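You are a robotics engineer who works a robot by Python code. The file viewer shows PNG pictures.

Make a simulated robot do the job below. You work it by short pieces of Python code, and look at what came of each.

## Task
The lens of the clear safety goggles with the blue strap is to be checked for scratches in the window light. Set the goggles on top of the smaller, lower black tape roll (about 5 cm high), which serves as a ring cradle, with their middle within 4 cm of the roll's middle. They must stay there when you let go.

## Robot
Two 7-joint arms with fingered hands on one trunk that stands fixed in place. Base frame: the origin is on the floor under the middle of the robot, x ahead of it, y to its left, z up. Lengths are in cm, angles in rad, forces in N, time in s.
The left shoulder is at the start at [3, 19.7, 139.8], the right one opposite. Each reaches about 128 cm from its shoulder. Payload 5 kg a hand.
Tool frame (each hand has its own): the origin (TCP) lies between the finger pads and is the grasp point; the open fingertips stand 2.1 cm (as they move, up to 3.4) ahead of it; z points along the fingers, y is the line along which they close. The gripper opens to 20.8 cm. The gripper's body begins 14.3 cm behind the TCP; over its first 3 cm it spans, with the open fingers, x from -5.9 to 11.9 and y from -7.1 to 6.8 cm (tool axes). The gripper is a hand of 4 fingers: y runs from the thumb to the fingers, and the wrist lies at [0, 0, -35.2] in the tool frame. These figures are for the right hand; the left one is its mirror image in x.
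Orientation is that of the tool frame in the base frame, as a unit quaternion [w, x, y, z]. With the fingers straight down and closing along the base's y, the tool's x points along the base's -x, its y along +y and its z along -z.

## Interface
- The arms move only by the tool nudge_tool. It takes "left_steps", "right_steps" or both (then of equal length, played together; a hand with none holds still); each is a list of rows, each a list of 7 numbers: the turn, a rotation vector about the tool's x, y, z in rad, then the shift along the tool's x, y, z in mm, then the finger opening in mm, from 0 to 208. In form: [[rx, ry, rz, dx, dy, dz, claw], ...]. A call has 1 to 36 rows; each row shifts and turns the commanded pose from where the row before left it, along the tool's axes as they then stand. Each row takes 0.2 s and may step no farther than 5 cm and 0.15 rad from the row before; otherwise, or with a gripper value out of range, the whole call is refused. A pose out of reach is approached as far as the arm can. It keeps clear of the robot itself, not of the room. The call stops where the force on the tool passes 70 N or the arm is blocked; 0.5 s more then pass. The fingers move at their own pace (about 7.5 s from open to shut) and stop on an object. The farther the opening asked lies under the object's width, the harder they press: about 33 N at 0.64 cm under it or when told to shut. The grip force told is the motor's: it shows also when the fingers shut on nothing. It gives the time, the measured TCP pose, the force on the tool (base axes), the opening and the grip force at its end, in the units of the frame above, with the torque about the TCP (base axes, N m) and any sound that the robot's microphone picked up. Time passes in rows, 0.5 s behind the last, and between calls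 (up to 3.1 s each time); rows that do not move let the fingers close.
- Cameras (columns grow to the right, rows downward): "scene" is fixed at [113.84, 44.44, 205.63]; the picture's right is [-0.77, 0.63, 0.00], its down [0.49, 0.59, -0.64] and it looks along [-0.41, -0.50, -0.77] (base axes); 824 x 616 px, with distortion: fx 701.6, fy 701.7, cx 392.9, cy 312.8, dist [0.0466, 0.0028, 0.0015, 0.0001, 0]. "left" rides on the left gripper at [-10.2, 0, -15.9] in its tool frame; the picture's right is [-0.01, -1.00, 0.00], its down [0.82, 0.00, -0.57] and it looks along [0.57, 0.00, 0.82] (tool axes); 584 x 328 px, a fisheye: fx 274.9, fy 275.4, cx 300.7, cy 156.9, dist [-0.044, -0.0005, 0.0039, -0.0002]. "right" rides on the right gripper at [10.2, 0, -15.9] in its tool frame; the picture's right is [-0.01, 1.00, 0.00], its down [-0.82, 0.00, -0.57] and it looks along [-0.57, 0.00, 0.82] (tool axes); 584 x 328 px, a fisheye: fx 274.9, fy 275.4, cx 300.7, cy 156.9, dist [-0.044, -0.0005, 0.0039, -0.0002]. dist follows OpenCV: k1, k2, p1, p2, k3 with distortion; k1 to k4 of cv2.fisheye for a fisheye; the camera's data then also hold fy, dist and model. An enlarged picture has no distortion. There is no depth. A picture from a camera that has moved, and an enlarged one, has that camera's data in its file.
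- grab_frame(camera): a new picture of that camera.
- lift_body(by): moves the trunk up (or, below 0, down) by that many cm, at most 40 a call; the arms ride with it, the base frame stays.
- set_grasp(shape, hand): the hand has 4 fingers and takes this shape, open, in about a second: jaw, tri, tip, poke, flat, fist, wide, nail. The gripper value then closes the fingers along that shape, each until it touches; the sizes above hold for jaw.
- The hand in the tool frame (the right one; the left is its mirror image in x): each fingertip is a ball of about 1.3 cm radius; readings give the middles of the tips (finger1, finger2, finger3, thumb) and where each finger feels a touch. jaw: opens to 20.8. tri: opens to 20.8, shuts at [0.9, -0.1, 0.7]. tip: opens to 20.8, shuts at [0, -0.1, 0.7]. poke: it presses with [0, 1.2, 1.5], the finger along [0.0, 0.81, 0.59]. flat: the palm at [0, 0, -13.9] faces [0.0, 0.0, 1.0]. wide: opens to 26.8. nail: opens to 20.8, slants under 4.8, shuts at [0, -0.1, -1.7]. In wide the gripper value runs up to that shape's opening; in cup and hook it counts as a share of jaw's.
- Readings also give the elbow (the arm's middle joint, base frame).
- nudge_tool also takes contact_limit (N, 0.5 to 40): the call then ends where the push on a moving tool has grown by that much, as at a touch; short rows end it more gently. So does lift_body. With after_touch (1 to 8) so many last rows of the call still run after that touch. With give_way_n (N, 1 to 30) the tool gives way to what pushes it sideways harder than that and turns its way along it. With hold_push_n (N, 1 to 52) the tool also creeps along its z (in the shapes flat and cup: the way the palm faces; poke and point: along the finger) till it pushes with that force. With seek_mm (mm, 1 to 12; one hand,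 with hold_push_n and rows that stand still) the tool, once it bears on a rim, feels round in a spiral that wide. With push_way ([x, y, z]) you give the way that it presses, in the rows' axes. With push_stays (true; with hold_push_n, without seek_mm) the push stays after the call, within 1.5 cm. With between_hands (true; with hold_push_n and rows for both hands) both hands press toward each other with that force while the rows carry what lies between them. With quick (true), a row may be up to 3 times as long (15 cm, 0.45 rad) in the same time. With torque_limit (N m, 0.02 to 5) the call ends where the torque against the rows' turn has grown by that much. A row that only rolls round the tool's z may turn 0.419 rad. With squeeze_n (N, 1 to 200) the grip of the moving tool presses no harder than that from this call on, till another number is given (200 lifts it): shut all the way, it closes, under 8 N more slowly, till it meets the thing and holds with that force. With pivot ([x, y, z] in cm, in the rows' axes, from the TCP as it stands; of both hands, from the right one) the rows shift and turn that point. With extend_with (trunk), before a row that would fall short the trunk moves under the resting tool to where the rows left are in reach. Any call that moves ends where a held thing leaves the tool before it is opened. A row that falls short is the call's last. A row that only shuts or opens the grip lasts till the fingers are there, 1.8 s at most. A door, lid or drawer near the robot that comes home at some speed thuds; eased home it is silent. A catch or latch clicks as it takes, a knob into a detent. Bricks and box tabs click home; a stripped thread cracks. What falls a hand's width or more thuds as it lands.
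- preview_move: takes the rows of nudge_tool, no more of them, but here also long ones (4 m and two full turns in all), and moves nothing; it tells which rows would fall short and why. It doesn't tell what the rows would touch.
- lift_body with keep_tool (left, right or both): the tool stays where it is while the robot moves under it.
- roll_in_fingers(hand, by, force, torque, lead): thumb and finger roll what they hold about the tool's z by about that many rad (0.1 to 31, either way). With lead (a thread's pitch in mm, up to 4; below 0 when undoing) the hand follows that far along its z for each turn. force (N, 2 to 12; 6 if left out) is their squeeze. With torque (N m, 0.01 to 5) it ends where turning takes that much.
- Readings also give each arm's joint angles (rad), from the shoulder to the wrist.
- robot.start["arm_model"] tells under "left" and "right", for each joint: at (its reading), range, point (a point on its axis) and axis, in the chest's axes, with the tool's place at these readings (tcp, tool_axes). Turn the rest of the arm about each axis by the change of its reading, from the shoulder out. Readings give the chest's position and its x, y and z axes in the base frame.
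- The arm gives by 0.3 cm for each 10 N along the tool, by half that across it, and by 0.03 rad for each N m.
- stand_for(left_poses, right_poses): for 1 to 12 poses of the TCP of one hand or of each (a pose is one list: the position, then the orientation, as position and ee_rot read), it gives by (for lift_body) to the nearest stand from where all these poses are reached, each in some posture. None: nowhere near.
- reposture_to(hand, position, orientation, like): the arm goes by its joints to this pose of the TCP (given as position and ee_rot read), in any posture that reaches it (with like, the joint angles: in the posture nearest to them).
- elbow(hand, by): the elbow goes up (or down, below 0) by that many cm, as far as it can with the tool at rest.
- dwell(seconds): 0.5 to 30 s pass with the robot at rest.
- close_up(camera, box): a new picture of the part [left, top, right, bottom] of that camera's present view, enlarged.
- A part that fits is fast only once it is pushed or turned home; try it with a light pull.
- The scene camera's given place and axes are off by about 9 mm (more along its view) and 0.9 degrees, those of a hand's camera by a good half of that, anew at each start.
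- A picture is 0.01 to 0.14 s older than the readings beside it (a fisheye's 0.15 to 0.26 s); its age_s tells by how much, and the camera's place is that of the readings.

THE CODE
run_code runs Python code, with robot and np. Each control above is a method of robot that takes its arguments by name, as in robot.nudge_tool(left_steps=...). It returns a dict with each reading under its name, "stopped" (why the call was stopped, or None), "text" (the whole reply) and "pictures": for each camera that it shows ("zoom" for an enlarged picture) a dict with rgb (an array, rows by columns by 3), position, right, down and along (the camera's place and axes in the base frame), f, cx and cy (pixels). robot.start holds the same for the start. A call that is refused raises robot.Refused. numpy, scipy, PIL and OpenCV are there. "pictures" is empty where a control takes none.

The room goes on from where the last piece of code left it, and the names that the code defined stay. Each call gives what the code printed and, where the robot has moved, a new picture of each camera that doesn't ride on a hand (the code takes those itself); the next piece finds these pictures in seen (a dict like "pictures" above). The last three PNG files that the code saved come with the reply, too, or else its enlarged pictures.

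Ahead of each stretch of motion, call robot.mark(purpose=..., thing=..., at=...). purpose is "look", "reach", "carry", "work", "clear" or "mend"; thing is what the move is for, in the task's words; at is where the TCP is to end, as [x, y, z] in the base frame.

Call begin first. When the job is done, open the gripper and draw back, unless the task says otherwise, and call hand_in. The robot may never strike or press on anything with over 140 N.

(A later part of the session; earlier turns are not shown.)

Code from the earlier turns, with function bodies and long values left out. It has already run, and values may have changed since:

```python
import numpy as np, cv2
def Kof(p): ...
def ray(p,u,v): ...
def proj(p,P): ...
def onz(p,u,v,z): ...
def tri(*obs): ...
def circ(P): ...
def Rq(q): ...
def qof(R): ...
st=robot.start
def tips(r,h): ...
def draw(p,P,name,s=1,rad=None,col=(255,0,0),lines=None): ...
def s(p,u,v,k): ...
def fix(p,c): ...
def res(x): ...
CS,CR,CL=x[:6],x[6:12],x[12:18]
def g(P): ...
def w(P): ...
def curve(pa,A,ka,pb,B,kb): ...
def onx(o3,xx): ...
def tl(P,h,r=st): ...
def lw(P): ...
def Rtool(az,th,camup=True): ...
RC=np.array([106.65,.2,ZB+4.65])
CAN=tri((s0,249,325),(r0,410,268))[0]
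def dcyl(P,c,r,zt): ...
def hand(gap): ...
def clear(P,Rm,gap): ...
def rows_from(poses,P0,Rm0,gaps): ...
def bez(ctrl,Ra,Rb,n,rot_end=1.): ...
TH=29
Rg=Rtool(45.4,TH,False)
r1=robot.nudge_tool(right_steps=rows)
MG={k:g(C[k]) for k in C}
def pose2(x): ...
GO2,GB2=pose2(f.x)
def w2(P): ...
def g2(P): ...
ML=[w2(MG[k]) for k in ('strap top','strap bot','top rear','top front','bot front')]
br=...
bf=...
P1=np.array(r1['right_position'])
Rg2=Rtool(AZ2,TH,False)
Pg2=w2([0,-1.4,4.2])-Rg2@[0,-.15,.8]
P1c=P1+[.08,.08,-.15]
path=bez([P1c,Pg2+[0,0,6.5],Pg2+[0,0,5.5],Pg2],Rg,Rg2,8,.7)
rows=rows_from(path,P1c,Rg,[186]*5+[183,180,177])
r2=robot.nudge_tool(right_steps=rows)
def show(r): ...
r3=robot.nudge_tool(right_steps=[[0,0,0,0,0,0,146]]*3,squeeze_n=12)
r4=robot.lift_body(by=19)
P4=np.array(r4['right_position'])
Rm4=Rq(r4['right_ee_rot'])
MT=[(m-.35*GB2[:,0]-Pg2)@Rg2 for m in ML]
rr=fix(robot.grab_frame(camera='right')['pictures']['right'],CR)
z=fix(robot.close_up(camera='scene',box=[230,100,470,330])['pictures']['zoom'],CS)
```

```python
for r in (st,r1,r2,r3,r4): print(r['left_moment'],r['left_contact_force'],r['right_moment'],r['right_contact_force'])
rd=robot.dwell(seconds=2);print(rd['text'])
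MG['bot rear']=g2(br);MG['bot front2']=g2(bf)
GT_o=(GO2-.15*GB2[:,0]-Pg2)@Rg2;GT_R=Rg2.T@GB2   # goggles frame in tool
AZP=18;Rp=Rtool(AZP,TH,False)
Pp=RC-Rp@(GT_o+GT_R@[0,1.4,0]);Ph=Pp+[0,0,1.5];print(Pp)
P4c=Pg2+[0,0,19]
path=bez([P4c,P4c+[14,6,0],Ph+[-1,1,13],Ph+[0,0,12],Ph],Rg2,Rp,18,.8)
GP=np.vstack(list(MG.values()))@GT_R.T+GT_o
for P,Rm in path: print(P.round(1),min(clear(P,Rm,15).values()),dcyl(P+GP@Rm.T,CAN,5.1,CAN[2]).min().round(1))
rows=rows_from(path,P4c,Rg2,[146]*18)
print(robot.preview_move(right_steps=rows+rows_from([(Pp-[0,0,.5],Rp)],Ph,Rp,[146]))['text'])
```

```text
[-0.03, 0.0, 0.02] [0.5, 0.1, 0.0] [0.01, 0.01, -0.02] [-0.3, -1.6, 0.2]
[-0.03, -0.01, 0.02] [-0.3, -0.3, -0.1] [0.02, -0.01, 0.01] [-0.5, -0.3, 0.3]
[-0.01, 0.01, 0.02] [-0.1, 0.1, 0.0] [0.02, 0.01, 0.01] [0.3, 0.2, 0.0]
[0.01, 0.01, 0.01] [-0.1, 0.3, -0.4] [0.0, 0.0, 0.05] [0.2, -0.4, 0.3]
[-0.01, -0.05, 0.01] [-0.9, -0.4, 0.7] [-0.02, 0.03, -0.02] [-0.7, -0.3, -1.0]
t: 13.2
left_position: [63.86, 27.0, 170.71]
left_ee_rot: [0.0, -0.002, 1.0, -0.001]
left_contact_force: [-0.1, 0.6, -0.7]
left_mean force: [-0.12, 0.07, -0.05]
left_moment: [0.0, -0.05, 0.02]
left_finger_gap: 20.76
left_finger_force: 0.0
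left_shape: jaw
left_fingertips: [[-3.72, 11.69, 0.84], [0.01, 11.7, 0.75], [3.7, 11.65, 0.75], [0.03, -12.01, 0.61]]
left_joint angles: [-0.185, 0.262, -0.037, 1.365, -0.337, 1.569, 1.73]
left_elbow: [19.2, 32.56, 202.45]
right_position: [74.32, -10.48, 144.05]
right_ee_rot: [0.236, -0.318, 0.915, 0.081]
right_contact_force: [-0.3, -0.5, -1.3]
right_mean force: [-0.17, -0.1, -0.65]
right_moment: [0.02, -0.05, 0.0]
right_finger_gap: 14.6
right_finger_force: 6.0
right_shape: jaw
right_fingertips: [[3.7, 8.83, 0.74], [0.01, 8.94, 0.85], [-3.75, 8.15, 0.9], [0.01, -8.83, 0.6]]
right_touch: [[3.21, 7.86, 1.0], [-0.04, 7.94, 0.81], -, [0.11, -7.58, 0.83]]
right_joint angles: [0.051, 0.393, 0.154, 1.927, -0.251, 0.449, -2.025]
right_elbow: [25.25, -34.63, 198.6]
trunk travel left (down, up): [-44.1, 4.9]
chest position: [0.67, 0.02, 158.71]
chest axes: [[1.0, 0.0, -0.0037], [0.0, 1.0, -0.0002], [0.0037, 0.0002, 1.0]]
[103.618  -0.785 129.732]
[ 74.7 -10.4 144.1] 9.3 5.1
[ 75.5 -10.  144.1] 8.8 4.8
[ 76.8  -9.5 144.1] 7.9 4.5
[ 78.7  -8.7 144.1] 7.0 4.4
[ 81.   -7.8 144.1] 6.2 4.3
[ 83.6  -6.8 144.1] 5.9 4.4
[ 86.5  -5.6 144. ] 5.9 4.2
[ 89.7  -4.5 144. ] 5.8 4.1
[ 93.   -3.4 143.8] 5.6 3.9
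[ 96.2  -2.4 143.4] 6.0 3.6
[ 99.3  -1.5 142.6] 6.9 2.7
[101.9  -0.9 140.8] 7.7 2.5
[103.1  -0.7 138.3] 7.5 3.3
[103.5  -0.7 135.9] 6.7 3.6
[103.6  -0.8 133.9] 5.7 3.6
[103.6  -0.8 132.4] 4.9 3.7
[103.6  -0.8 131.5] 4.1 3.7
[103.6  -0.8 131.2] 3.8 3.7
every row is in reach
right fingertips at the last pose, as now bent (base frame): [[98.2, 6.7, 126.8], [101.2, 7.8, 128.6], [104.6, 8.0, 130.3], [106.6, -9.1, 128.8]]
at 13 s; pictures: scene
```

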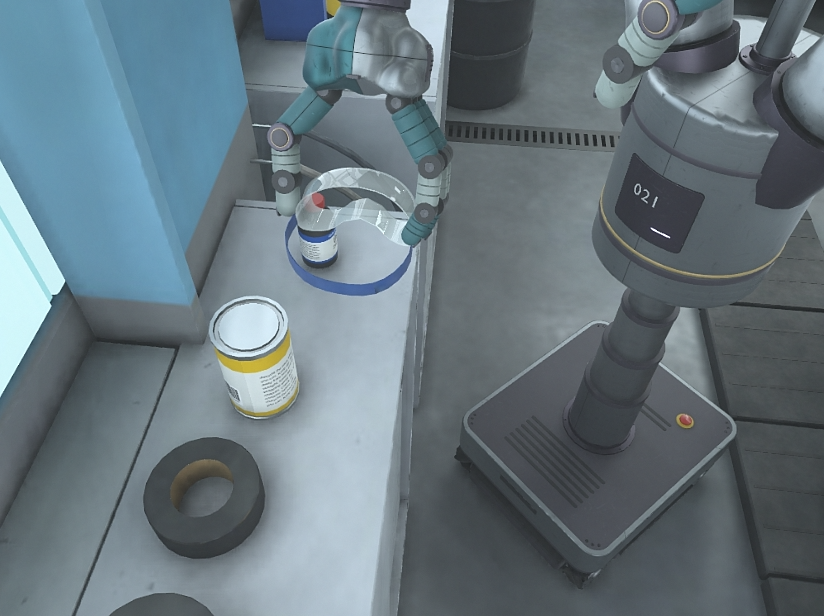

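```python
z12=fix(robot.close_up(camera='scene',box=[230,100,470,330])['pictures']['zoom'],CS)
draw(z12,None,'c.png',1.5,lines=[P4+m@Rm4.T for m in MT])
robot.mark(purpose='carry',thing='clear safety goggles with the blue strap',at=Pp.tolist())
r5=robot.nudge_tool(right_steps=rows);show(r5)
P5=np.array(r5['right_position']);Rm5=Rq(r5['right_ee_rot'])
def model(P,Rm): return [P+(m@GT_R.T+GT_o)@Rm.T for k,m in MG.items() if k!='bot front']
an=np.linspace(0,2*np.pi,60);ring=[RC+np.c_[r*np.cos(an),r*np.sin(an),0*an] for r in (6.96,3.8)]
rr5=fix(robot.close_up(camera='right',box=[170,10,440,200])['pictures']['zoom'],CR)
draw(rr5,None,'a.png',2,lines=model(P5,Rm5)+ring)
z13=fix(robot.close_up(camera='scene',box=[115,385,315,570])['pictures']['zoom'],CS)
draw(z13,tips(r5,'right'),'b.png',1.5,1.3,lines=model(P5,Rm5)+ring)
```

```text
t: 18.1
right_position: [103.67, -0.8, 131.37]
right_ee_rot: [0.249, -0.15, 0.956, 0.038]
right_contact_force: [0.8, 0.7, -1.1]
right_moment: [-0.01, -0.01, -0.02]
right_finger_gap: 14.74
right_finger_force: 5.5
right_shape: jaw
right_fingertips: [[3.7, 8.64, 0.84], [0.01, 8.94, 0.85], [-3.69, 8.27, 0.96], [0.0, -8.85, 0.63]]
right_touch: [[3.12, 7.67, 0.97], [0.0, 7.85, 0.95], -, [0.17, -7.66, 0.78]]
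right_joint angles: [-0.201, 1.1, -0.073, 1.009, -0.318, 0.6, -1.564]
right_elbow: [46.86, -17.75, 178.57]
right joints allow a turn about the tool's z of: [5.236, -1.745]
trunk travel left (down, up): [-44.1, 4.9]
chest position: [0.66, 0.18, 158.73]
chest axes: [[1.0, 0.0, -0.0047], [0.0, 1.0, -0.0008], [0.0047, 0.0008, 1.0]] 
stopped: None
at 18 s; pictures: scene, c.png, a.png, b.png
```

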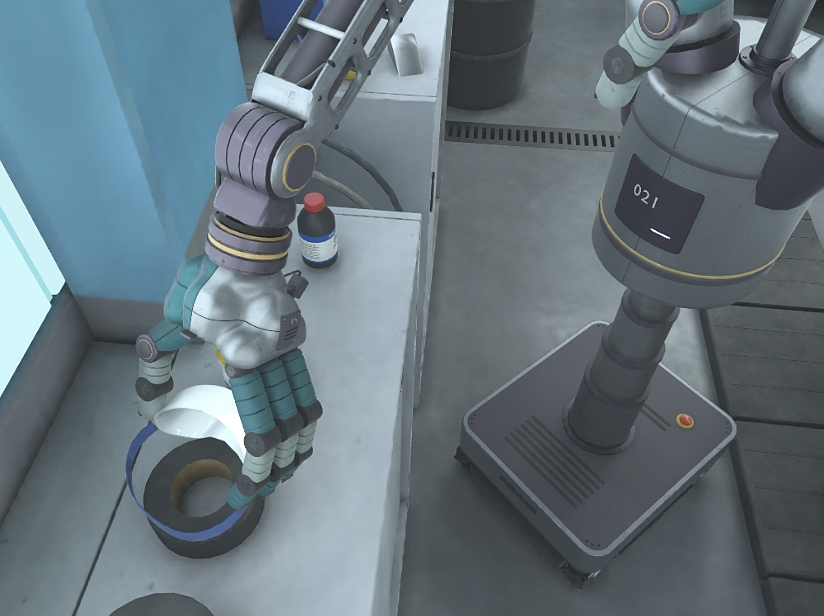

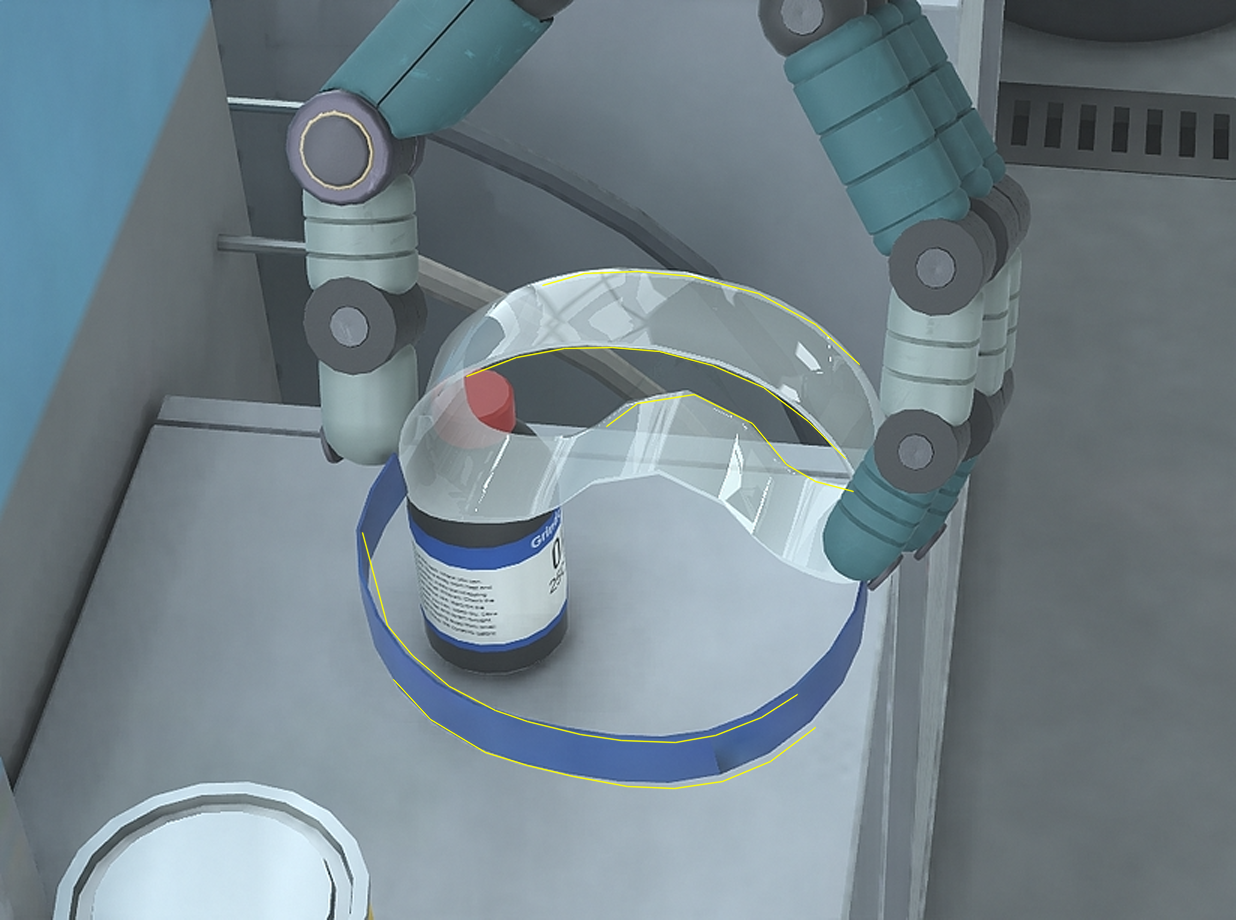

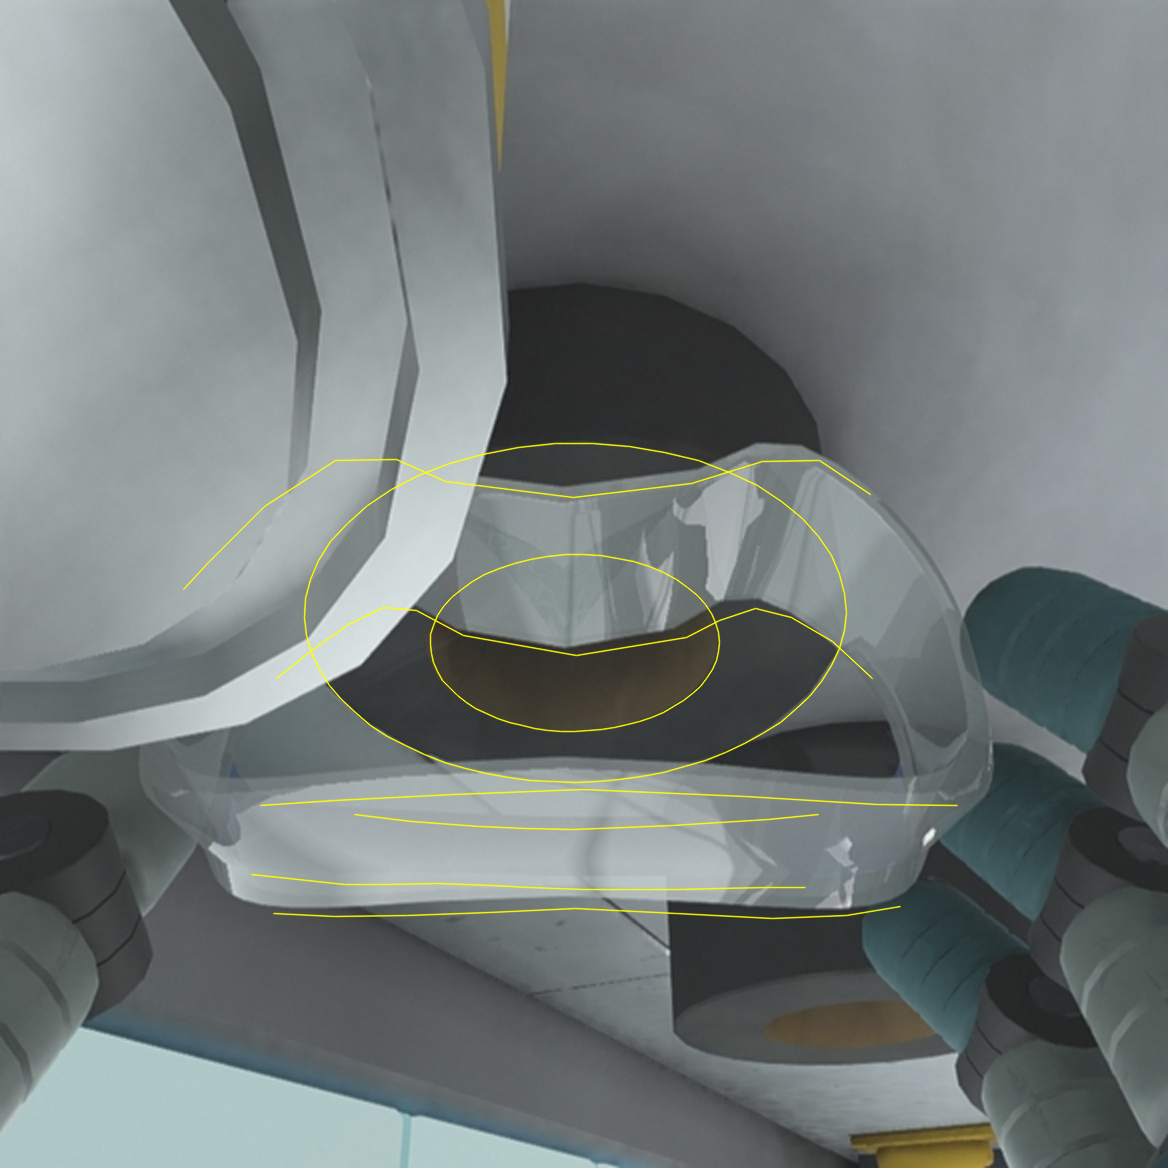

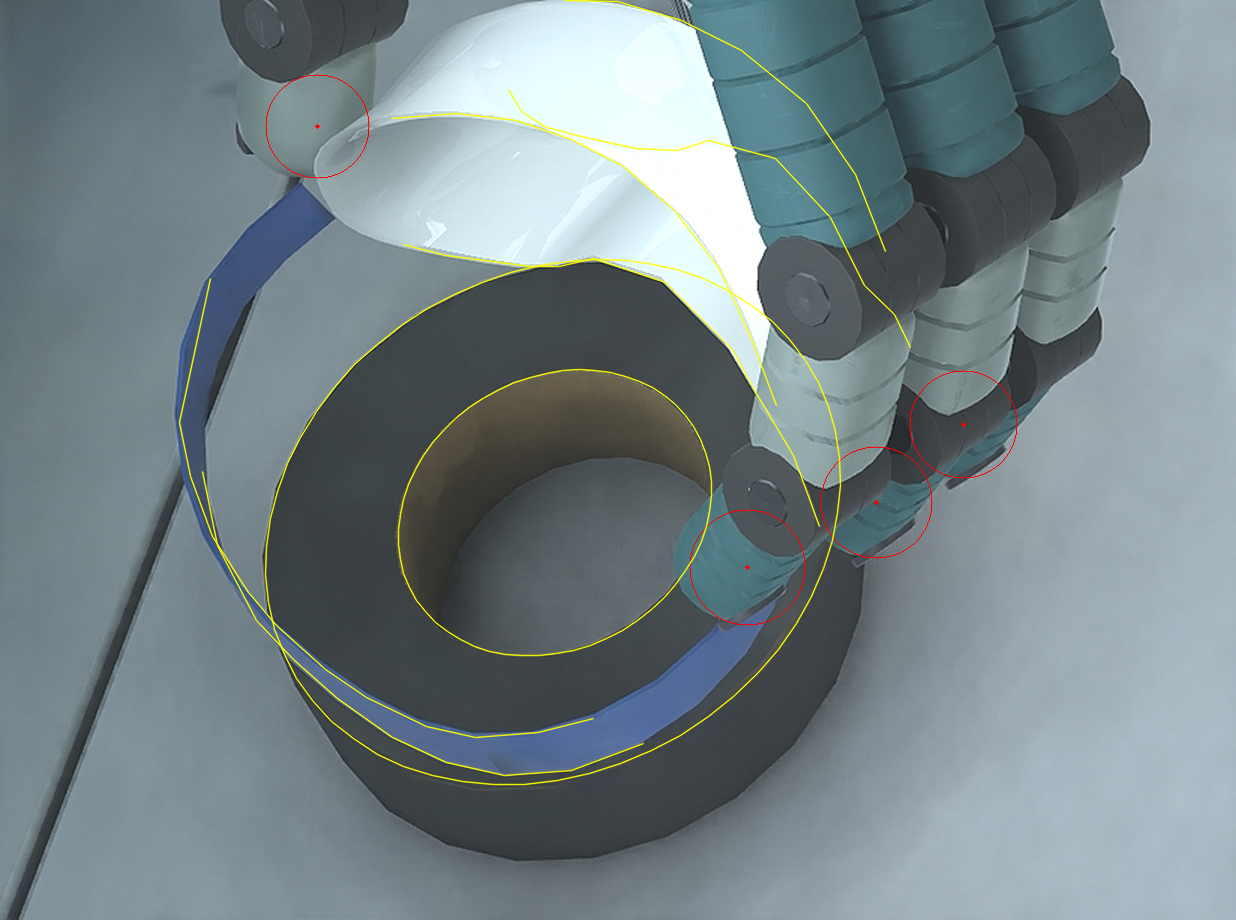

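```python
Pp2=RC-Rp@(GT_o+GT_R@[0.05,-1.2,0]);print(Pp2)
Ps=Ph+[.03,0,.07]
path=bez([Ps,Pp2+[-.8,-.25,1.55],Pp2+[0,0,1.3],Pp2+[0,0,.55]],Rp,Rp,6)+[(Pp2+[0,0,h],Rp) for h in (.4,.25,.12,0,-.1,-.2,-.3)]
rows=rows_from(path,Ps,Rp,[146]*len(path))
print(robot.preview_move(right_steps=rows)['text'],clear(Pp2,Rp,18))
```

```text
[106.075   0.066 129.732]
every row is in reach
right fingertips at the last pose, as now bent (base frame): [[100.6, 7.4, 126.9], [103.6, 8.6, 128.7], [107.0, 9.0, 130.5], [109.0, -8.4, 128.9]] {'thumb': 5.7, 'fing': 7.0, 'palm': 3.9, 'cam': 2.1}
at 18 s; pictures: scene
```

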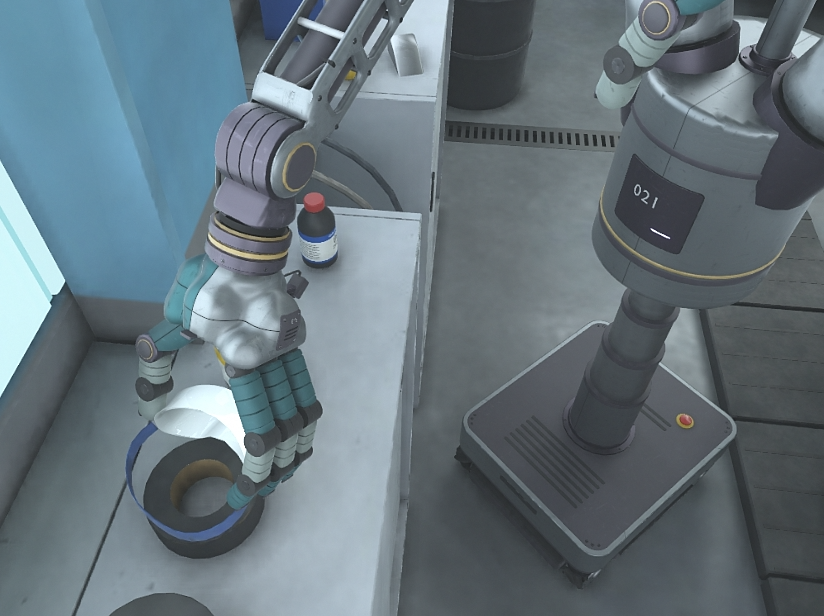

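```python
robot.mark(purpose='carry',thing='clear safety goggles with the blue strap',at=Pp2.tolist())
r6=robot.nudge_tool(right_steps=rows,contact_limit=2);show(r6)
P6=np.array(r6['right_position']);Rm6=Rq(r6['right_ee_rot'])
rr6=fix(robot.close_up(camera='right',box=[170,10,440,200])['pictures']['zoom'],CR)
draw(rr6,None,'a.png',2,lines=ring)
z14=fix(robot.close_up(camera='scene',box=[100,390,300,575])['pictures']['zoom'],CS)
draw(z14,None,'b.png',1.5,lines=model(P6,Rm6)+ring)
```

```text
t: 21.1
right_position: [105.98, 0.24, 129.92]
right_ee_rot: [0.25, -0.15, 0.956, 0.038]
right_contact_force: [-0.7, -0.8, 0.4]
right_moment: [0.05, 0.07, -0.01]
right_finger_gap: 14.69
right_finger_force: 5.0
right_shape: jaw
right_fingertips: [[3.7, 8.64, 0.84], [0.01, 8.94, 0.85], [-3.69, 8.27, 0.96], [0.0, -8.85, 0.63]]
right_touch: [[3.25, 7.69, 1.03], [-0.01, 7.76, 0.93], -, [0.1, -7.61, 0.79]]
right_joint angles: [-0.19, 1.187, -0.058, 0.869, -0.314, 0.649, -1.581]
right_elbow: [48.15, -16.57, 174.85]
right joints allow a turn about the tool's z of: [5.061, -1.571]
trunk travel left (down, up): [-44.1, 4.9]
chest position: [0.66, 0.19, 158.73]
chest axes: [[1.0, 0.0, -0.0047], [0.0, 1.0, -0.0009], [0.0047, 0.0009, 1.0]]
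stopped in row 11 (right hand): the force on the tool changed by as much as was asked; the commanded pose now lies on the row's line, as far along as the tool got 
stopped: stopped in row 11 (right hand): the force on the tool changed by as much as was asked; the commanded pose now lies on the row's line, as far along as the tool got
at 21 s; pictures: scene, a.png, b.png
```

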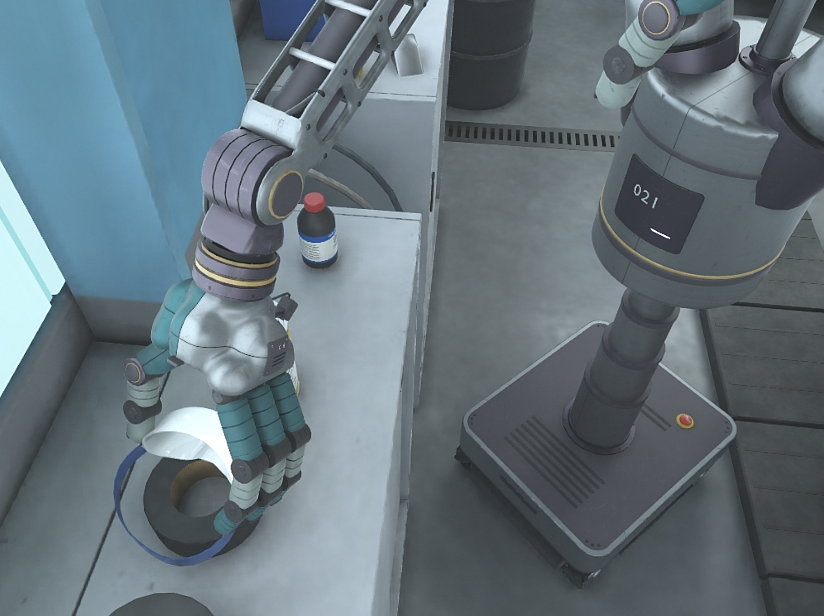

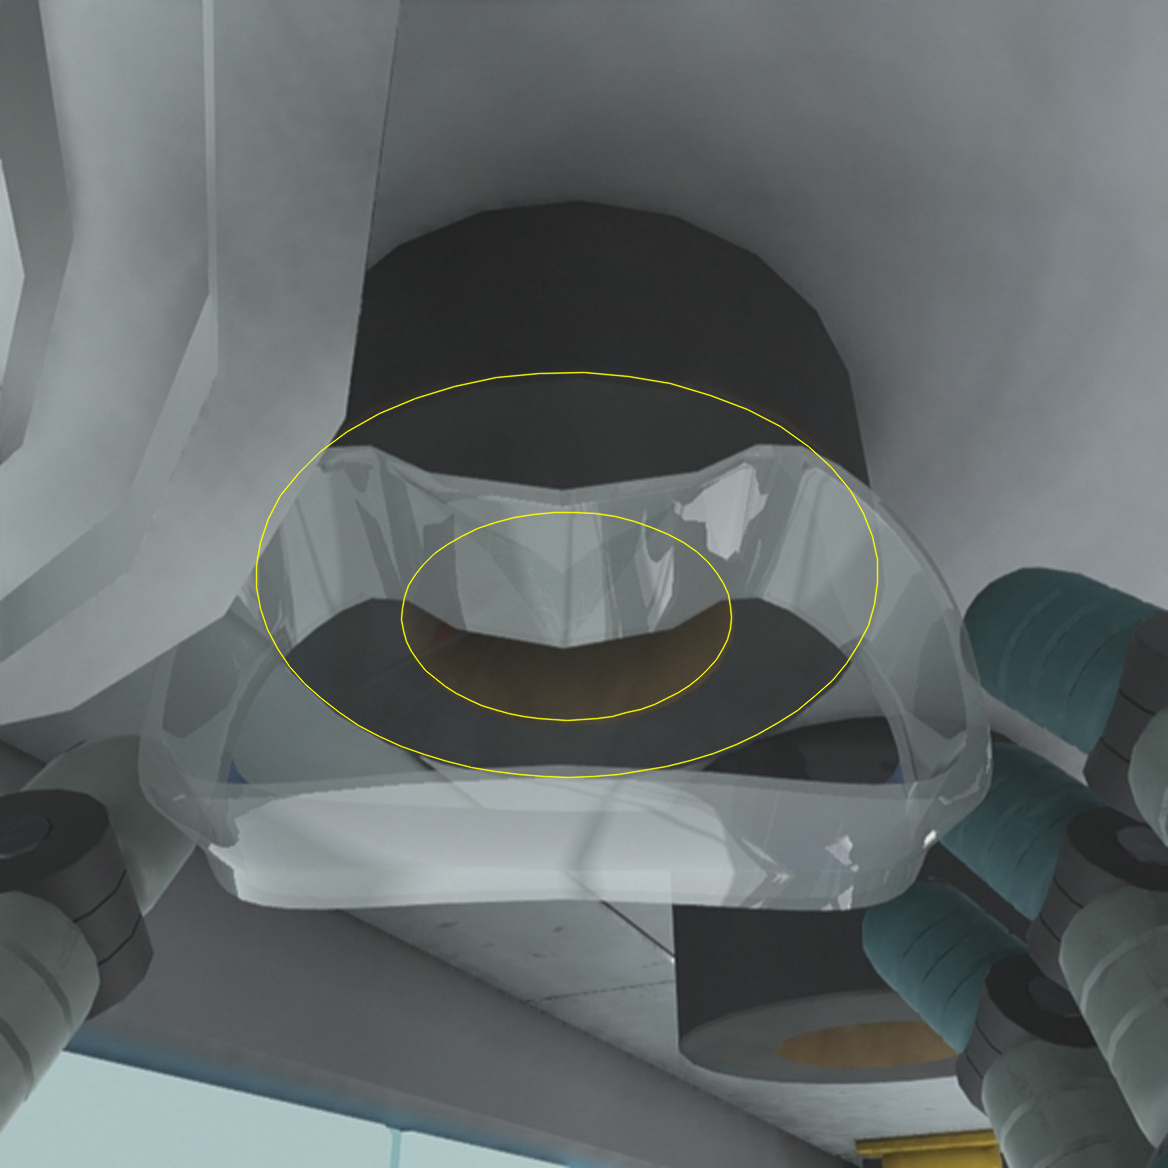

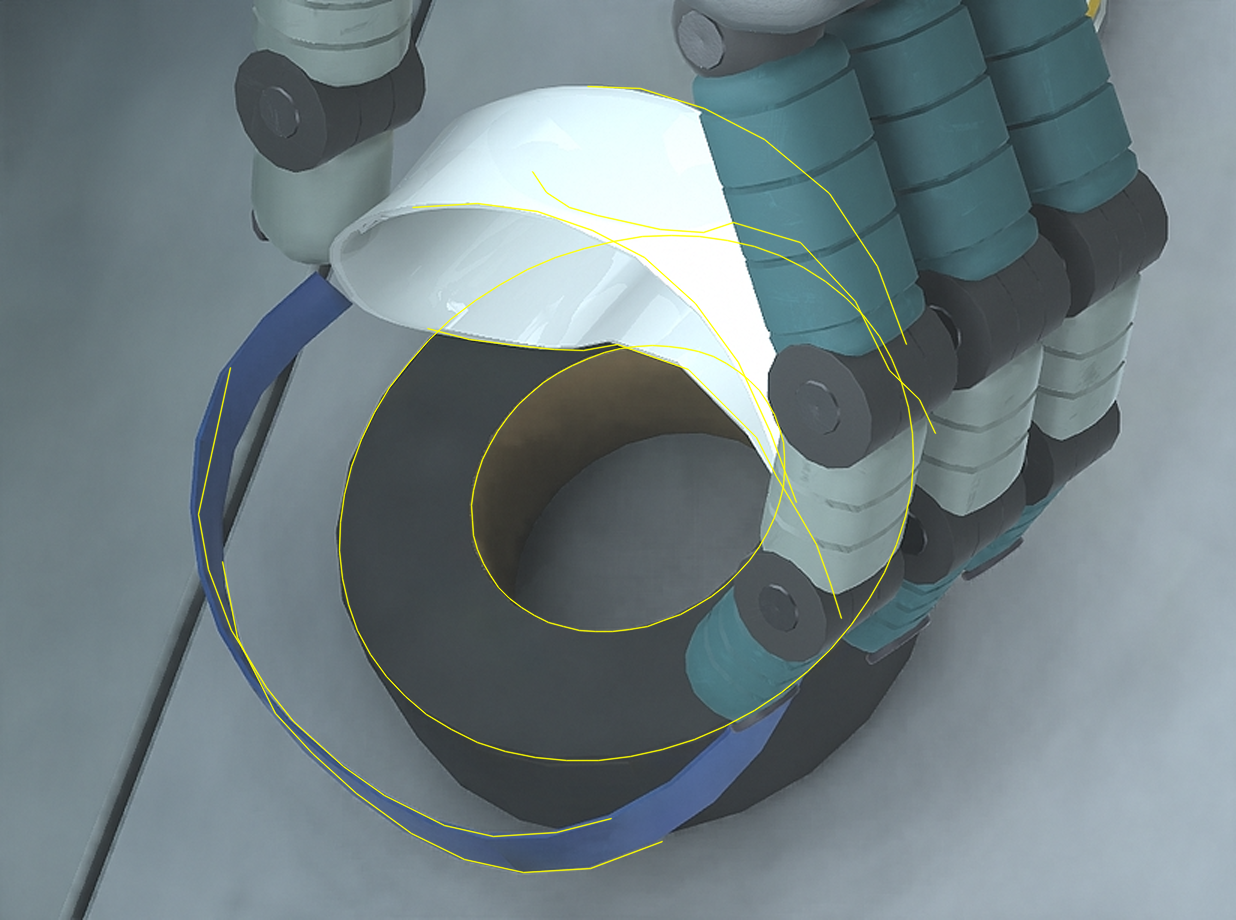

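```python
robot.mark(purpose='clear',thing='clear safety goggles with the blue strap',at=P6.tolist())
r7=robot.nudge_tool(right_steps=[[0,0,0,0,0,0,q] for q in (151,156,161,166,171,176,181)]);show(r7)
rr7=fix(robot.close_up(camera='right',box=[170,10,440,200])['pictures']['zoom'],CR)
draw(rr7,None,'a.png',2,lines=ring)
z15=fix(robot.close_up(camera='scene',box=[100,390,300,575])['pictures']['zoom'],CS)
draw(z15,None,'b.png',1.5,lines=model(P6,Rm6)+ring)
```

```text
t: 24.4
right_position: [106.0, 0.25, 129.91]
right_ee_rot: [0.248, -0.151, 0.956, 0.039]
right_contact_force: [0.6, -0.8, -0.5]
right_mean force: [0.01, 0.14, 0.04]
right_moment: [0.0, 0.03, -0.05]
right_finger_gap: 18.03
right_finger_force: 0.1
right_shape: jaw
right_fingertips: [[3.73, 10.26, 0.8], [0.04, 10.23, 0.88], [-3.67, 10.31, 0.84], [-0.01, -10.56, 0.67]]
right_joint angles: [-0.19, 1.189, -0.058, 0.866, -0.314, 0.654, -1.583]
right_elbow: [48.32, -16.5, 174.82]
right joints allow a turn about the tool's z of: [5.061, -1.571]
trunk travel left (down, up): [-44.1, 4.9]
chest position: [0.67, 0.2, 158.73]
chest axes: [[1.0, 0.0, -0.0047], [0.0, 1.0, -0.0009], [0.0047, 0.0009, 1.0]] 
stopped: None
at 24 s; pictures: scene, a.png, b.png
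```

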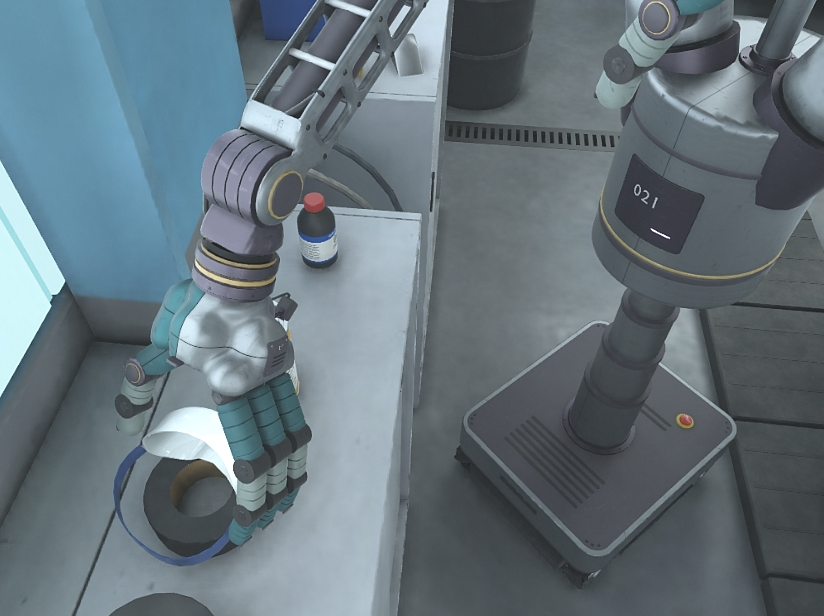

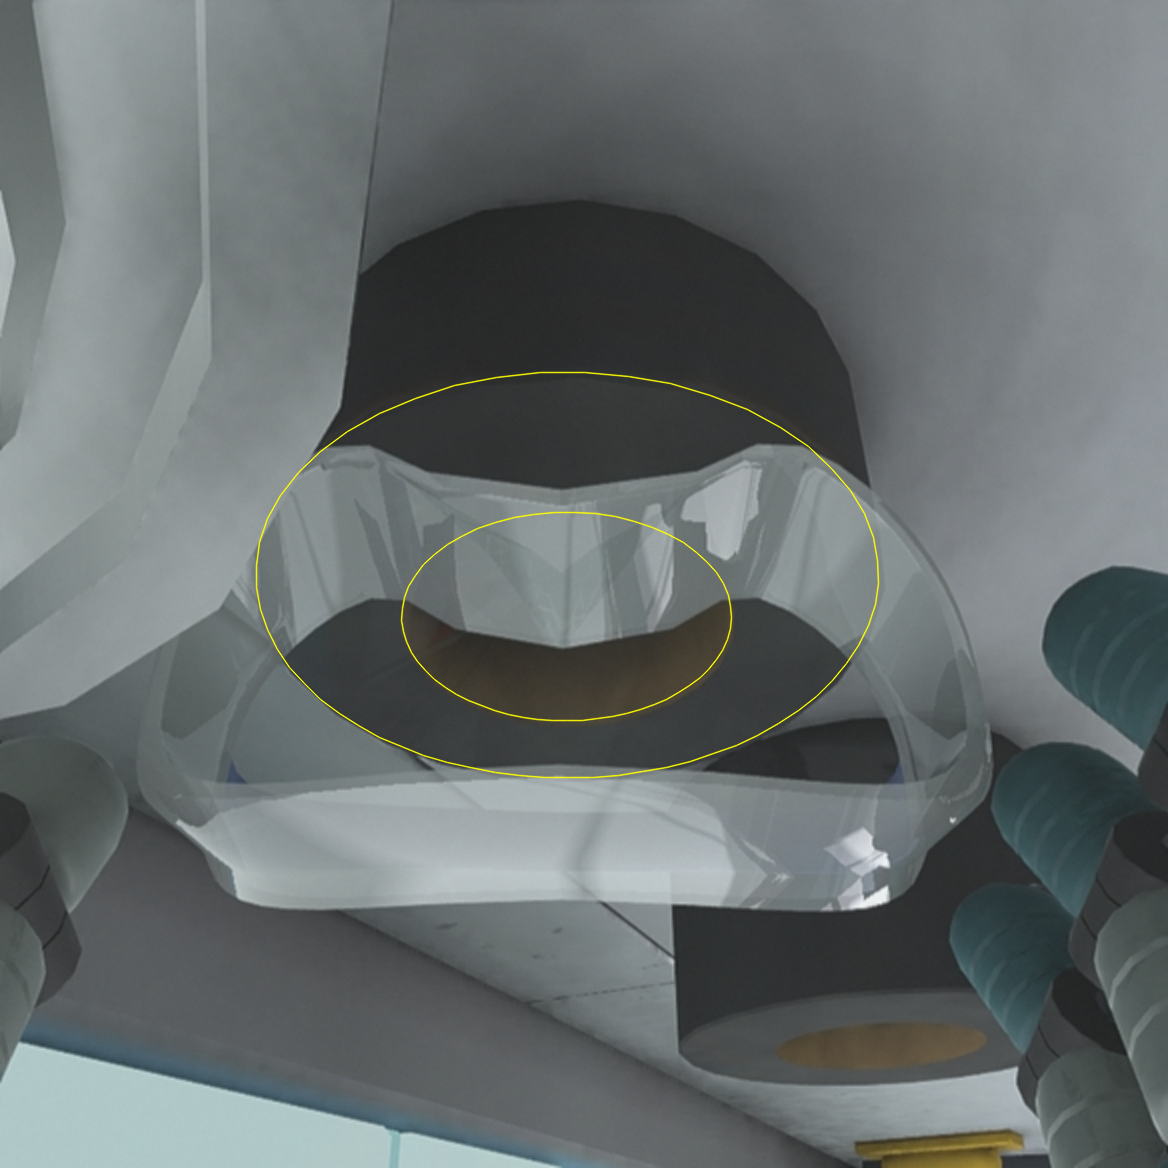

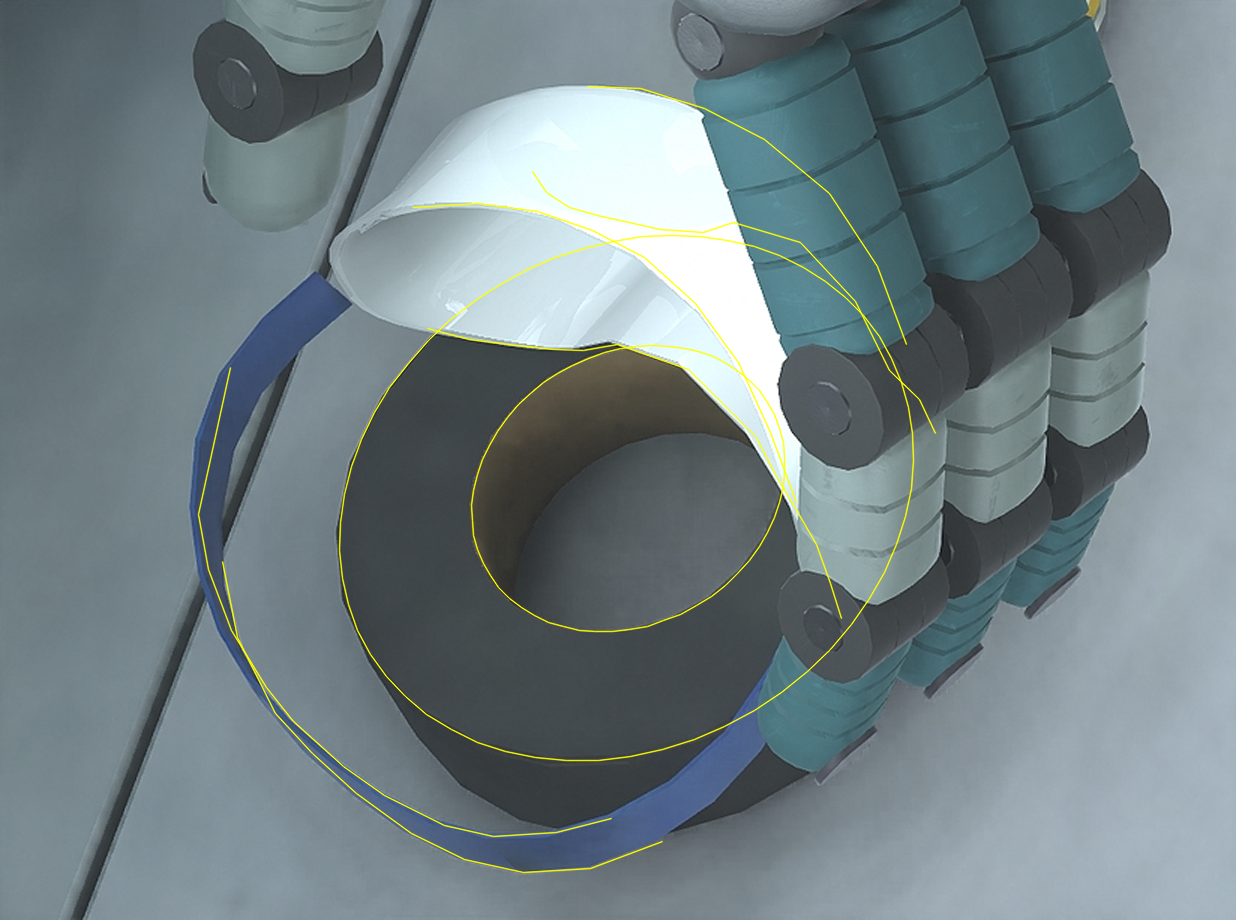

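```python
Pe=P6+[-14,-2,21]
path=bez([P6,P6+[-2.5,-.8,10],P6+[-6,-1.5,18],Pe],Rp,Rp,11)
rows=rows_from(path,P6,Rp,np.minimum(206,186+5*np.arange(11)))
cl=[min(clear(P,Rm,20).values()) for P,Rm in path];pv=robot.preview_move(right_steps=rows)['text'];print(cl,pv)
if min(cl)>1.8 and pv.startswith('every row'):
    robot.mark(purpose='clear',thing='clear safety goggles with the blue strap',at=Pe.tolist())
    r8=robot.nudge_tool(right_steps=rows);show(r8)
    z16=fix(robot.close_up(camera='scene',box=[100,390,300,575])['pictures']['zoom'],CS)
    draw(z16,None,'b.png',1.5,lines=model(P6,Rm6)+ring)
    draw(fix(robot.grab_frame(camera='right')['pictures']['right'],CR),None,'a.png',2)
    for n,q in (('outline middle',[0,.15,3.75]),('frame middle',[0,-3.9,3.75])):
        M=P6+Rm6@(GT_o+GT_R@q);print(n,M,np.linalg.norm((M-RC)[:2]))
```

```text
[2.9, 4.4, 6.7, 8.2, 8.6, 9.2, 10.4, 11.6, 12.6, 13.2, 13.4] every row is in reach
right fingertips at the last pose, as now bent (base frame): [[86.1, 7.0, 148.3], [89.2, 8.0, 150.1], [92.2, 9.0, 152.0], [95.5, -12.0, 150.3]]
t: 27.1
right_position: [91.84, -2.06, 150.76]
right_ee_rot: [0.25, -0.151, 0.956, 0.038]
right_contact_force: [-0.6, -0.2, -0.4]
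right_moment: [0.03, 0.06, -0.01]
right_finger_gap: 20.37
right_finger_force: 0.0
right_shape: jaw
right_fingertips: [[3.69, 11.56, 0.8], [-0.02, 11.62, 0.77], [-3.62, 11.53, 0.77], [0.0, -11.78, 0.46]]
right_joint angles: [-0.321, 0.677, -0.087, 1.389, -0.368, 0.67, -1.463]
right_elbow: [34.83, -21.99, 194.68]
right joints allow a turn about the tool's z of: [5.411, -1.745]
trunk travel left (down, up): [-44.1, 4.9]
chest position: [0.7, 0.03, 158.53]
chest axes: [[1.0, 0.0, -0.0041], [0.0, 1.0, -0.0008], [0.0041, 0.0008, 1.0]] 
stopped: None
outline middle [107.831   0.832 128.78 ] 1.3396354144249523
frame middle [103.975  -0.406 128.76 ] 2.7425641242870067
at 27 s; pictures: scene, b.png, a.png
```

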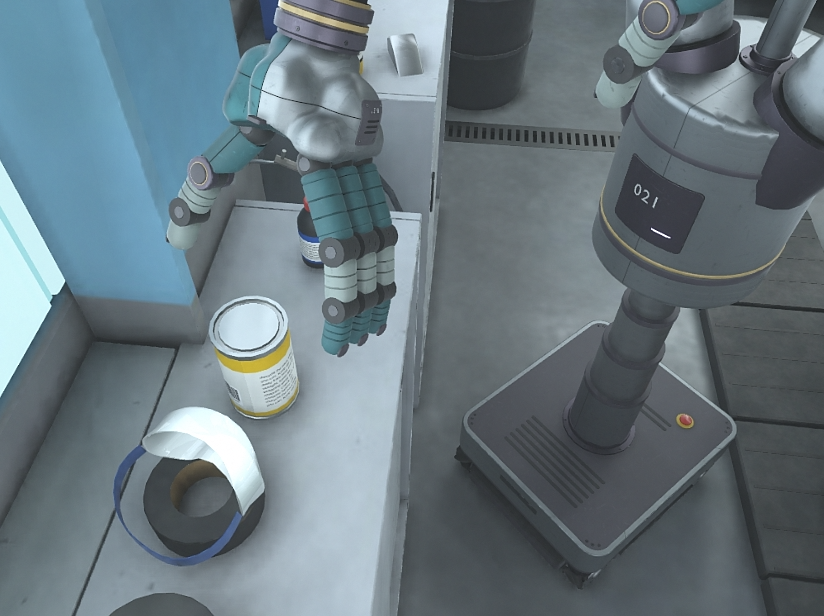

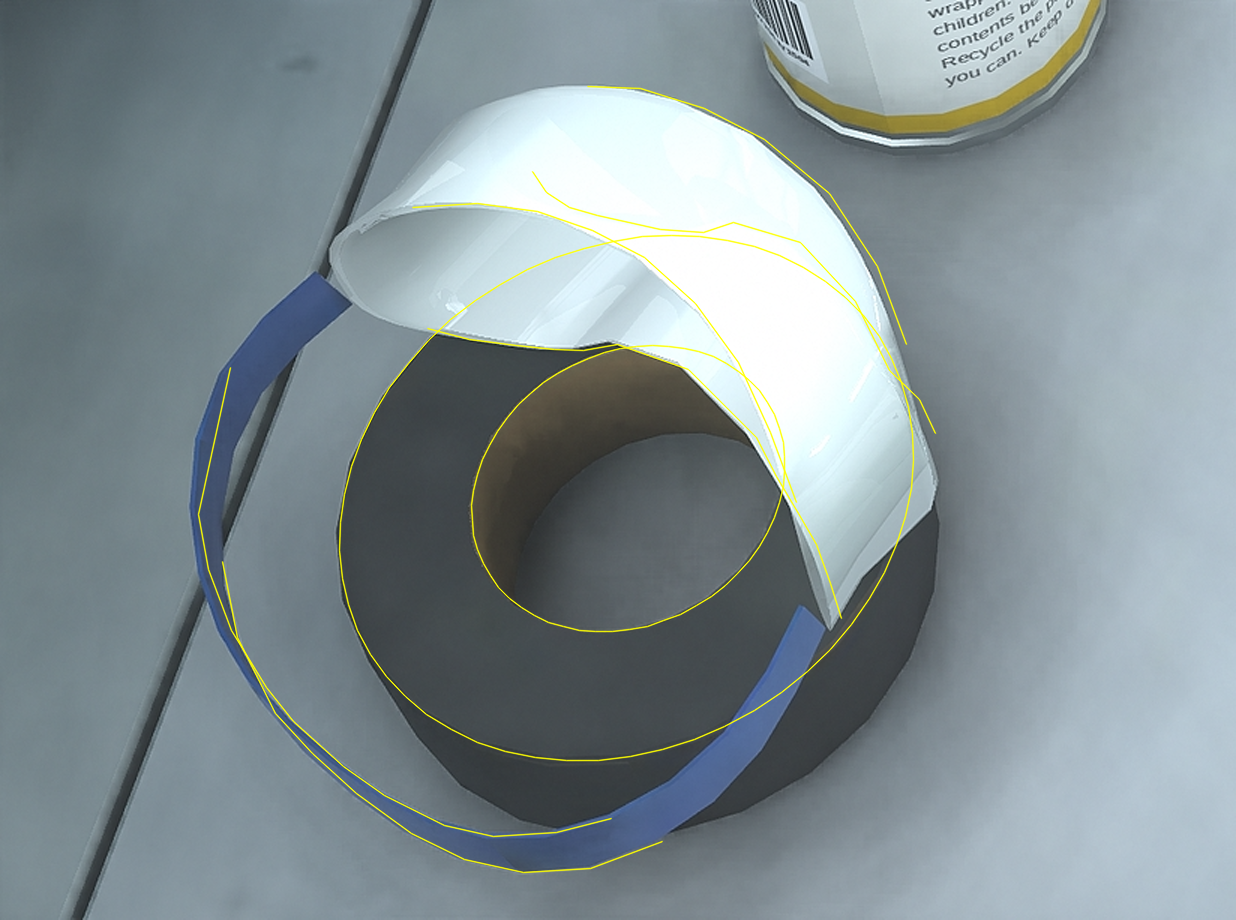

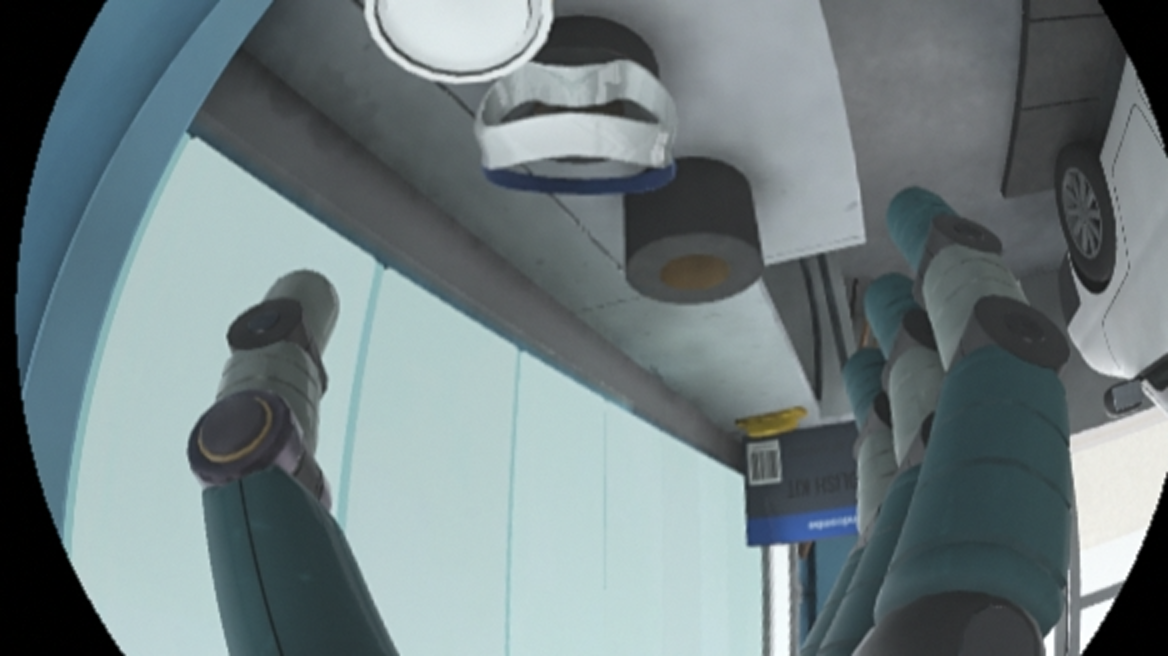

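Request:
hand_in()

```text
Handed in.
```

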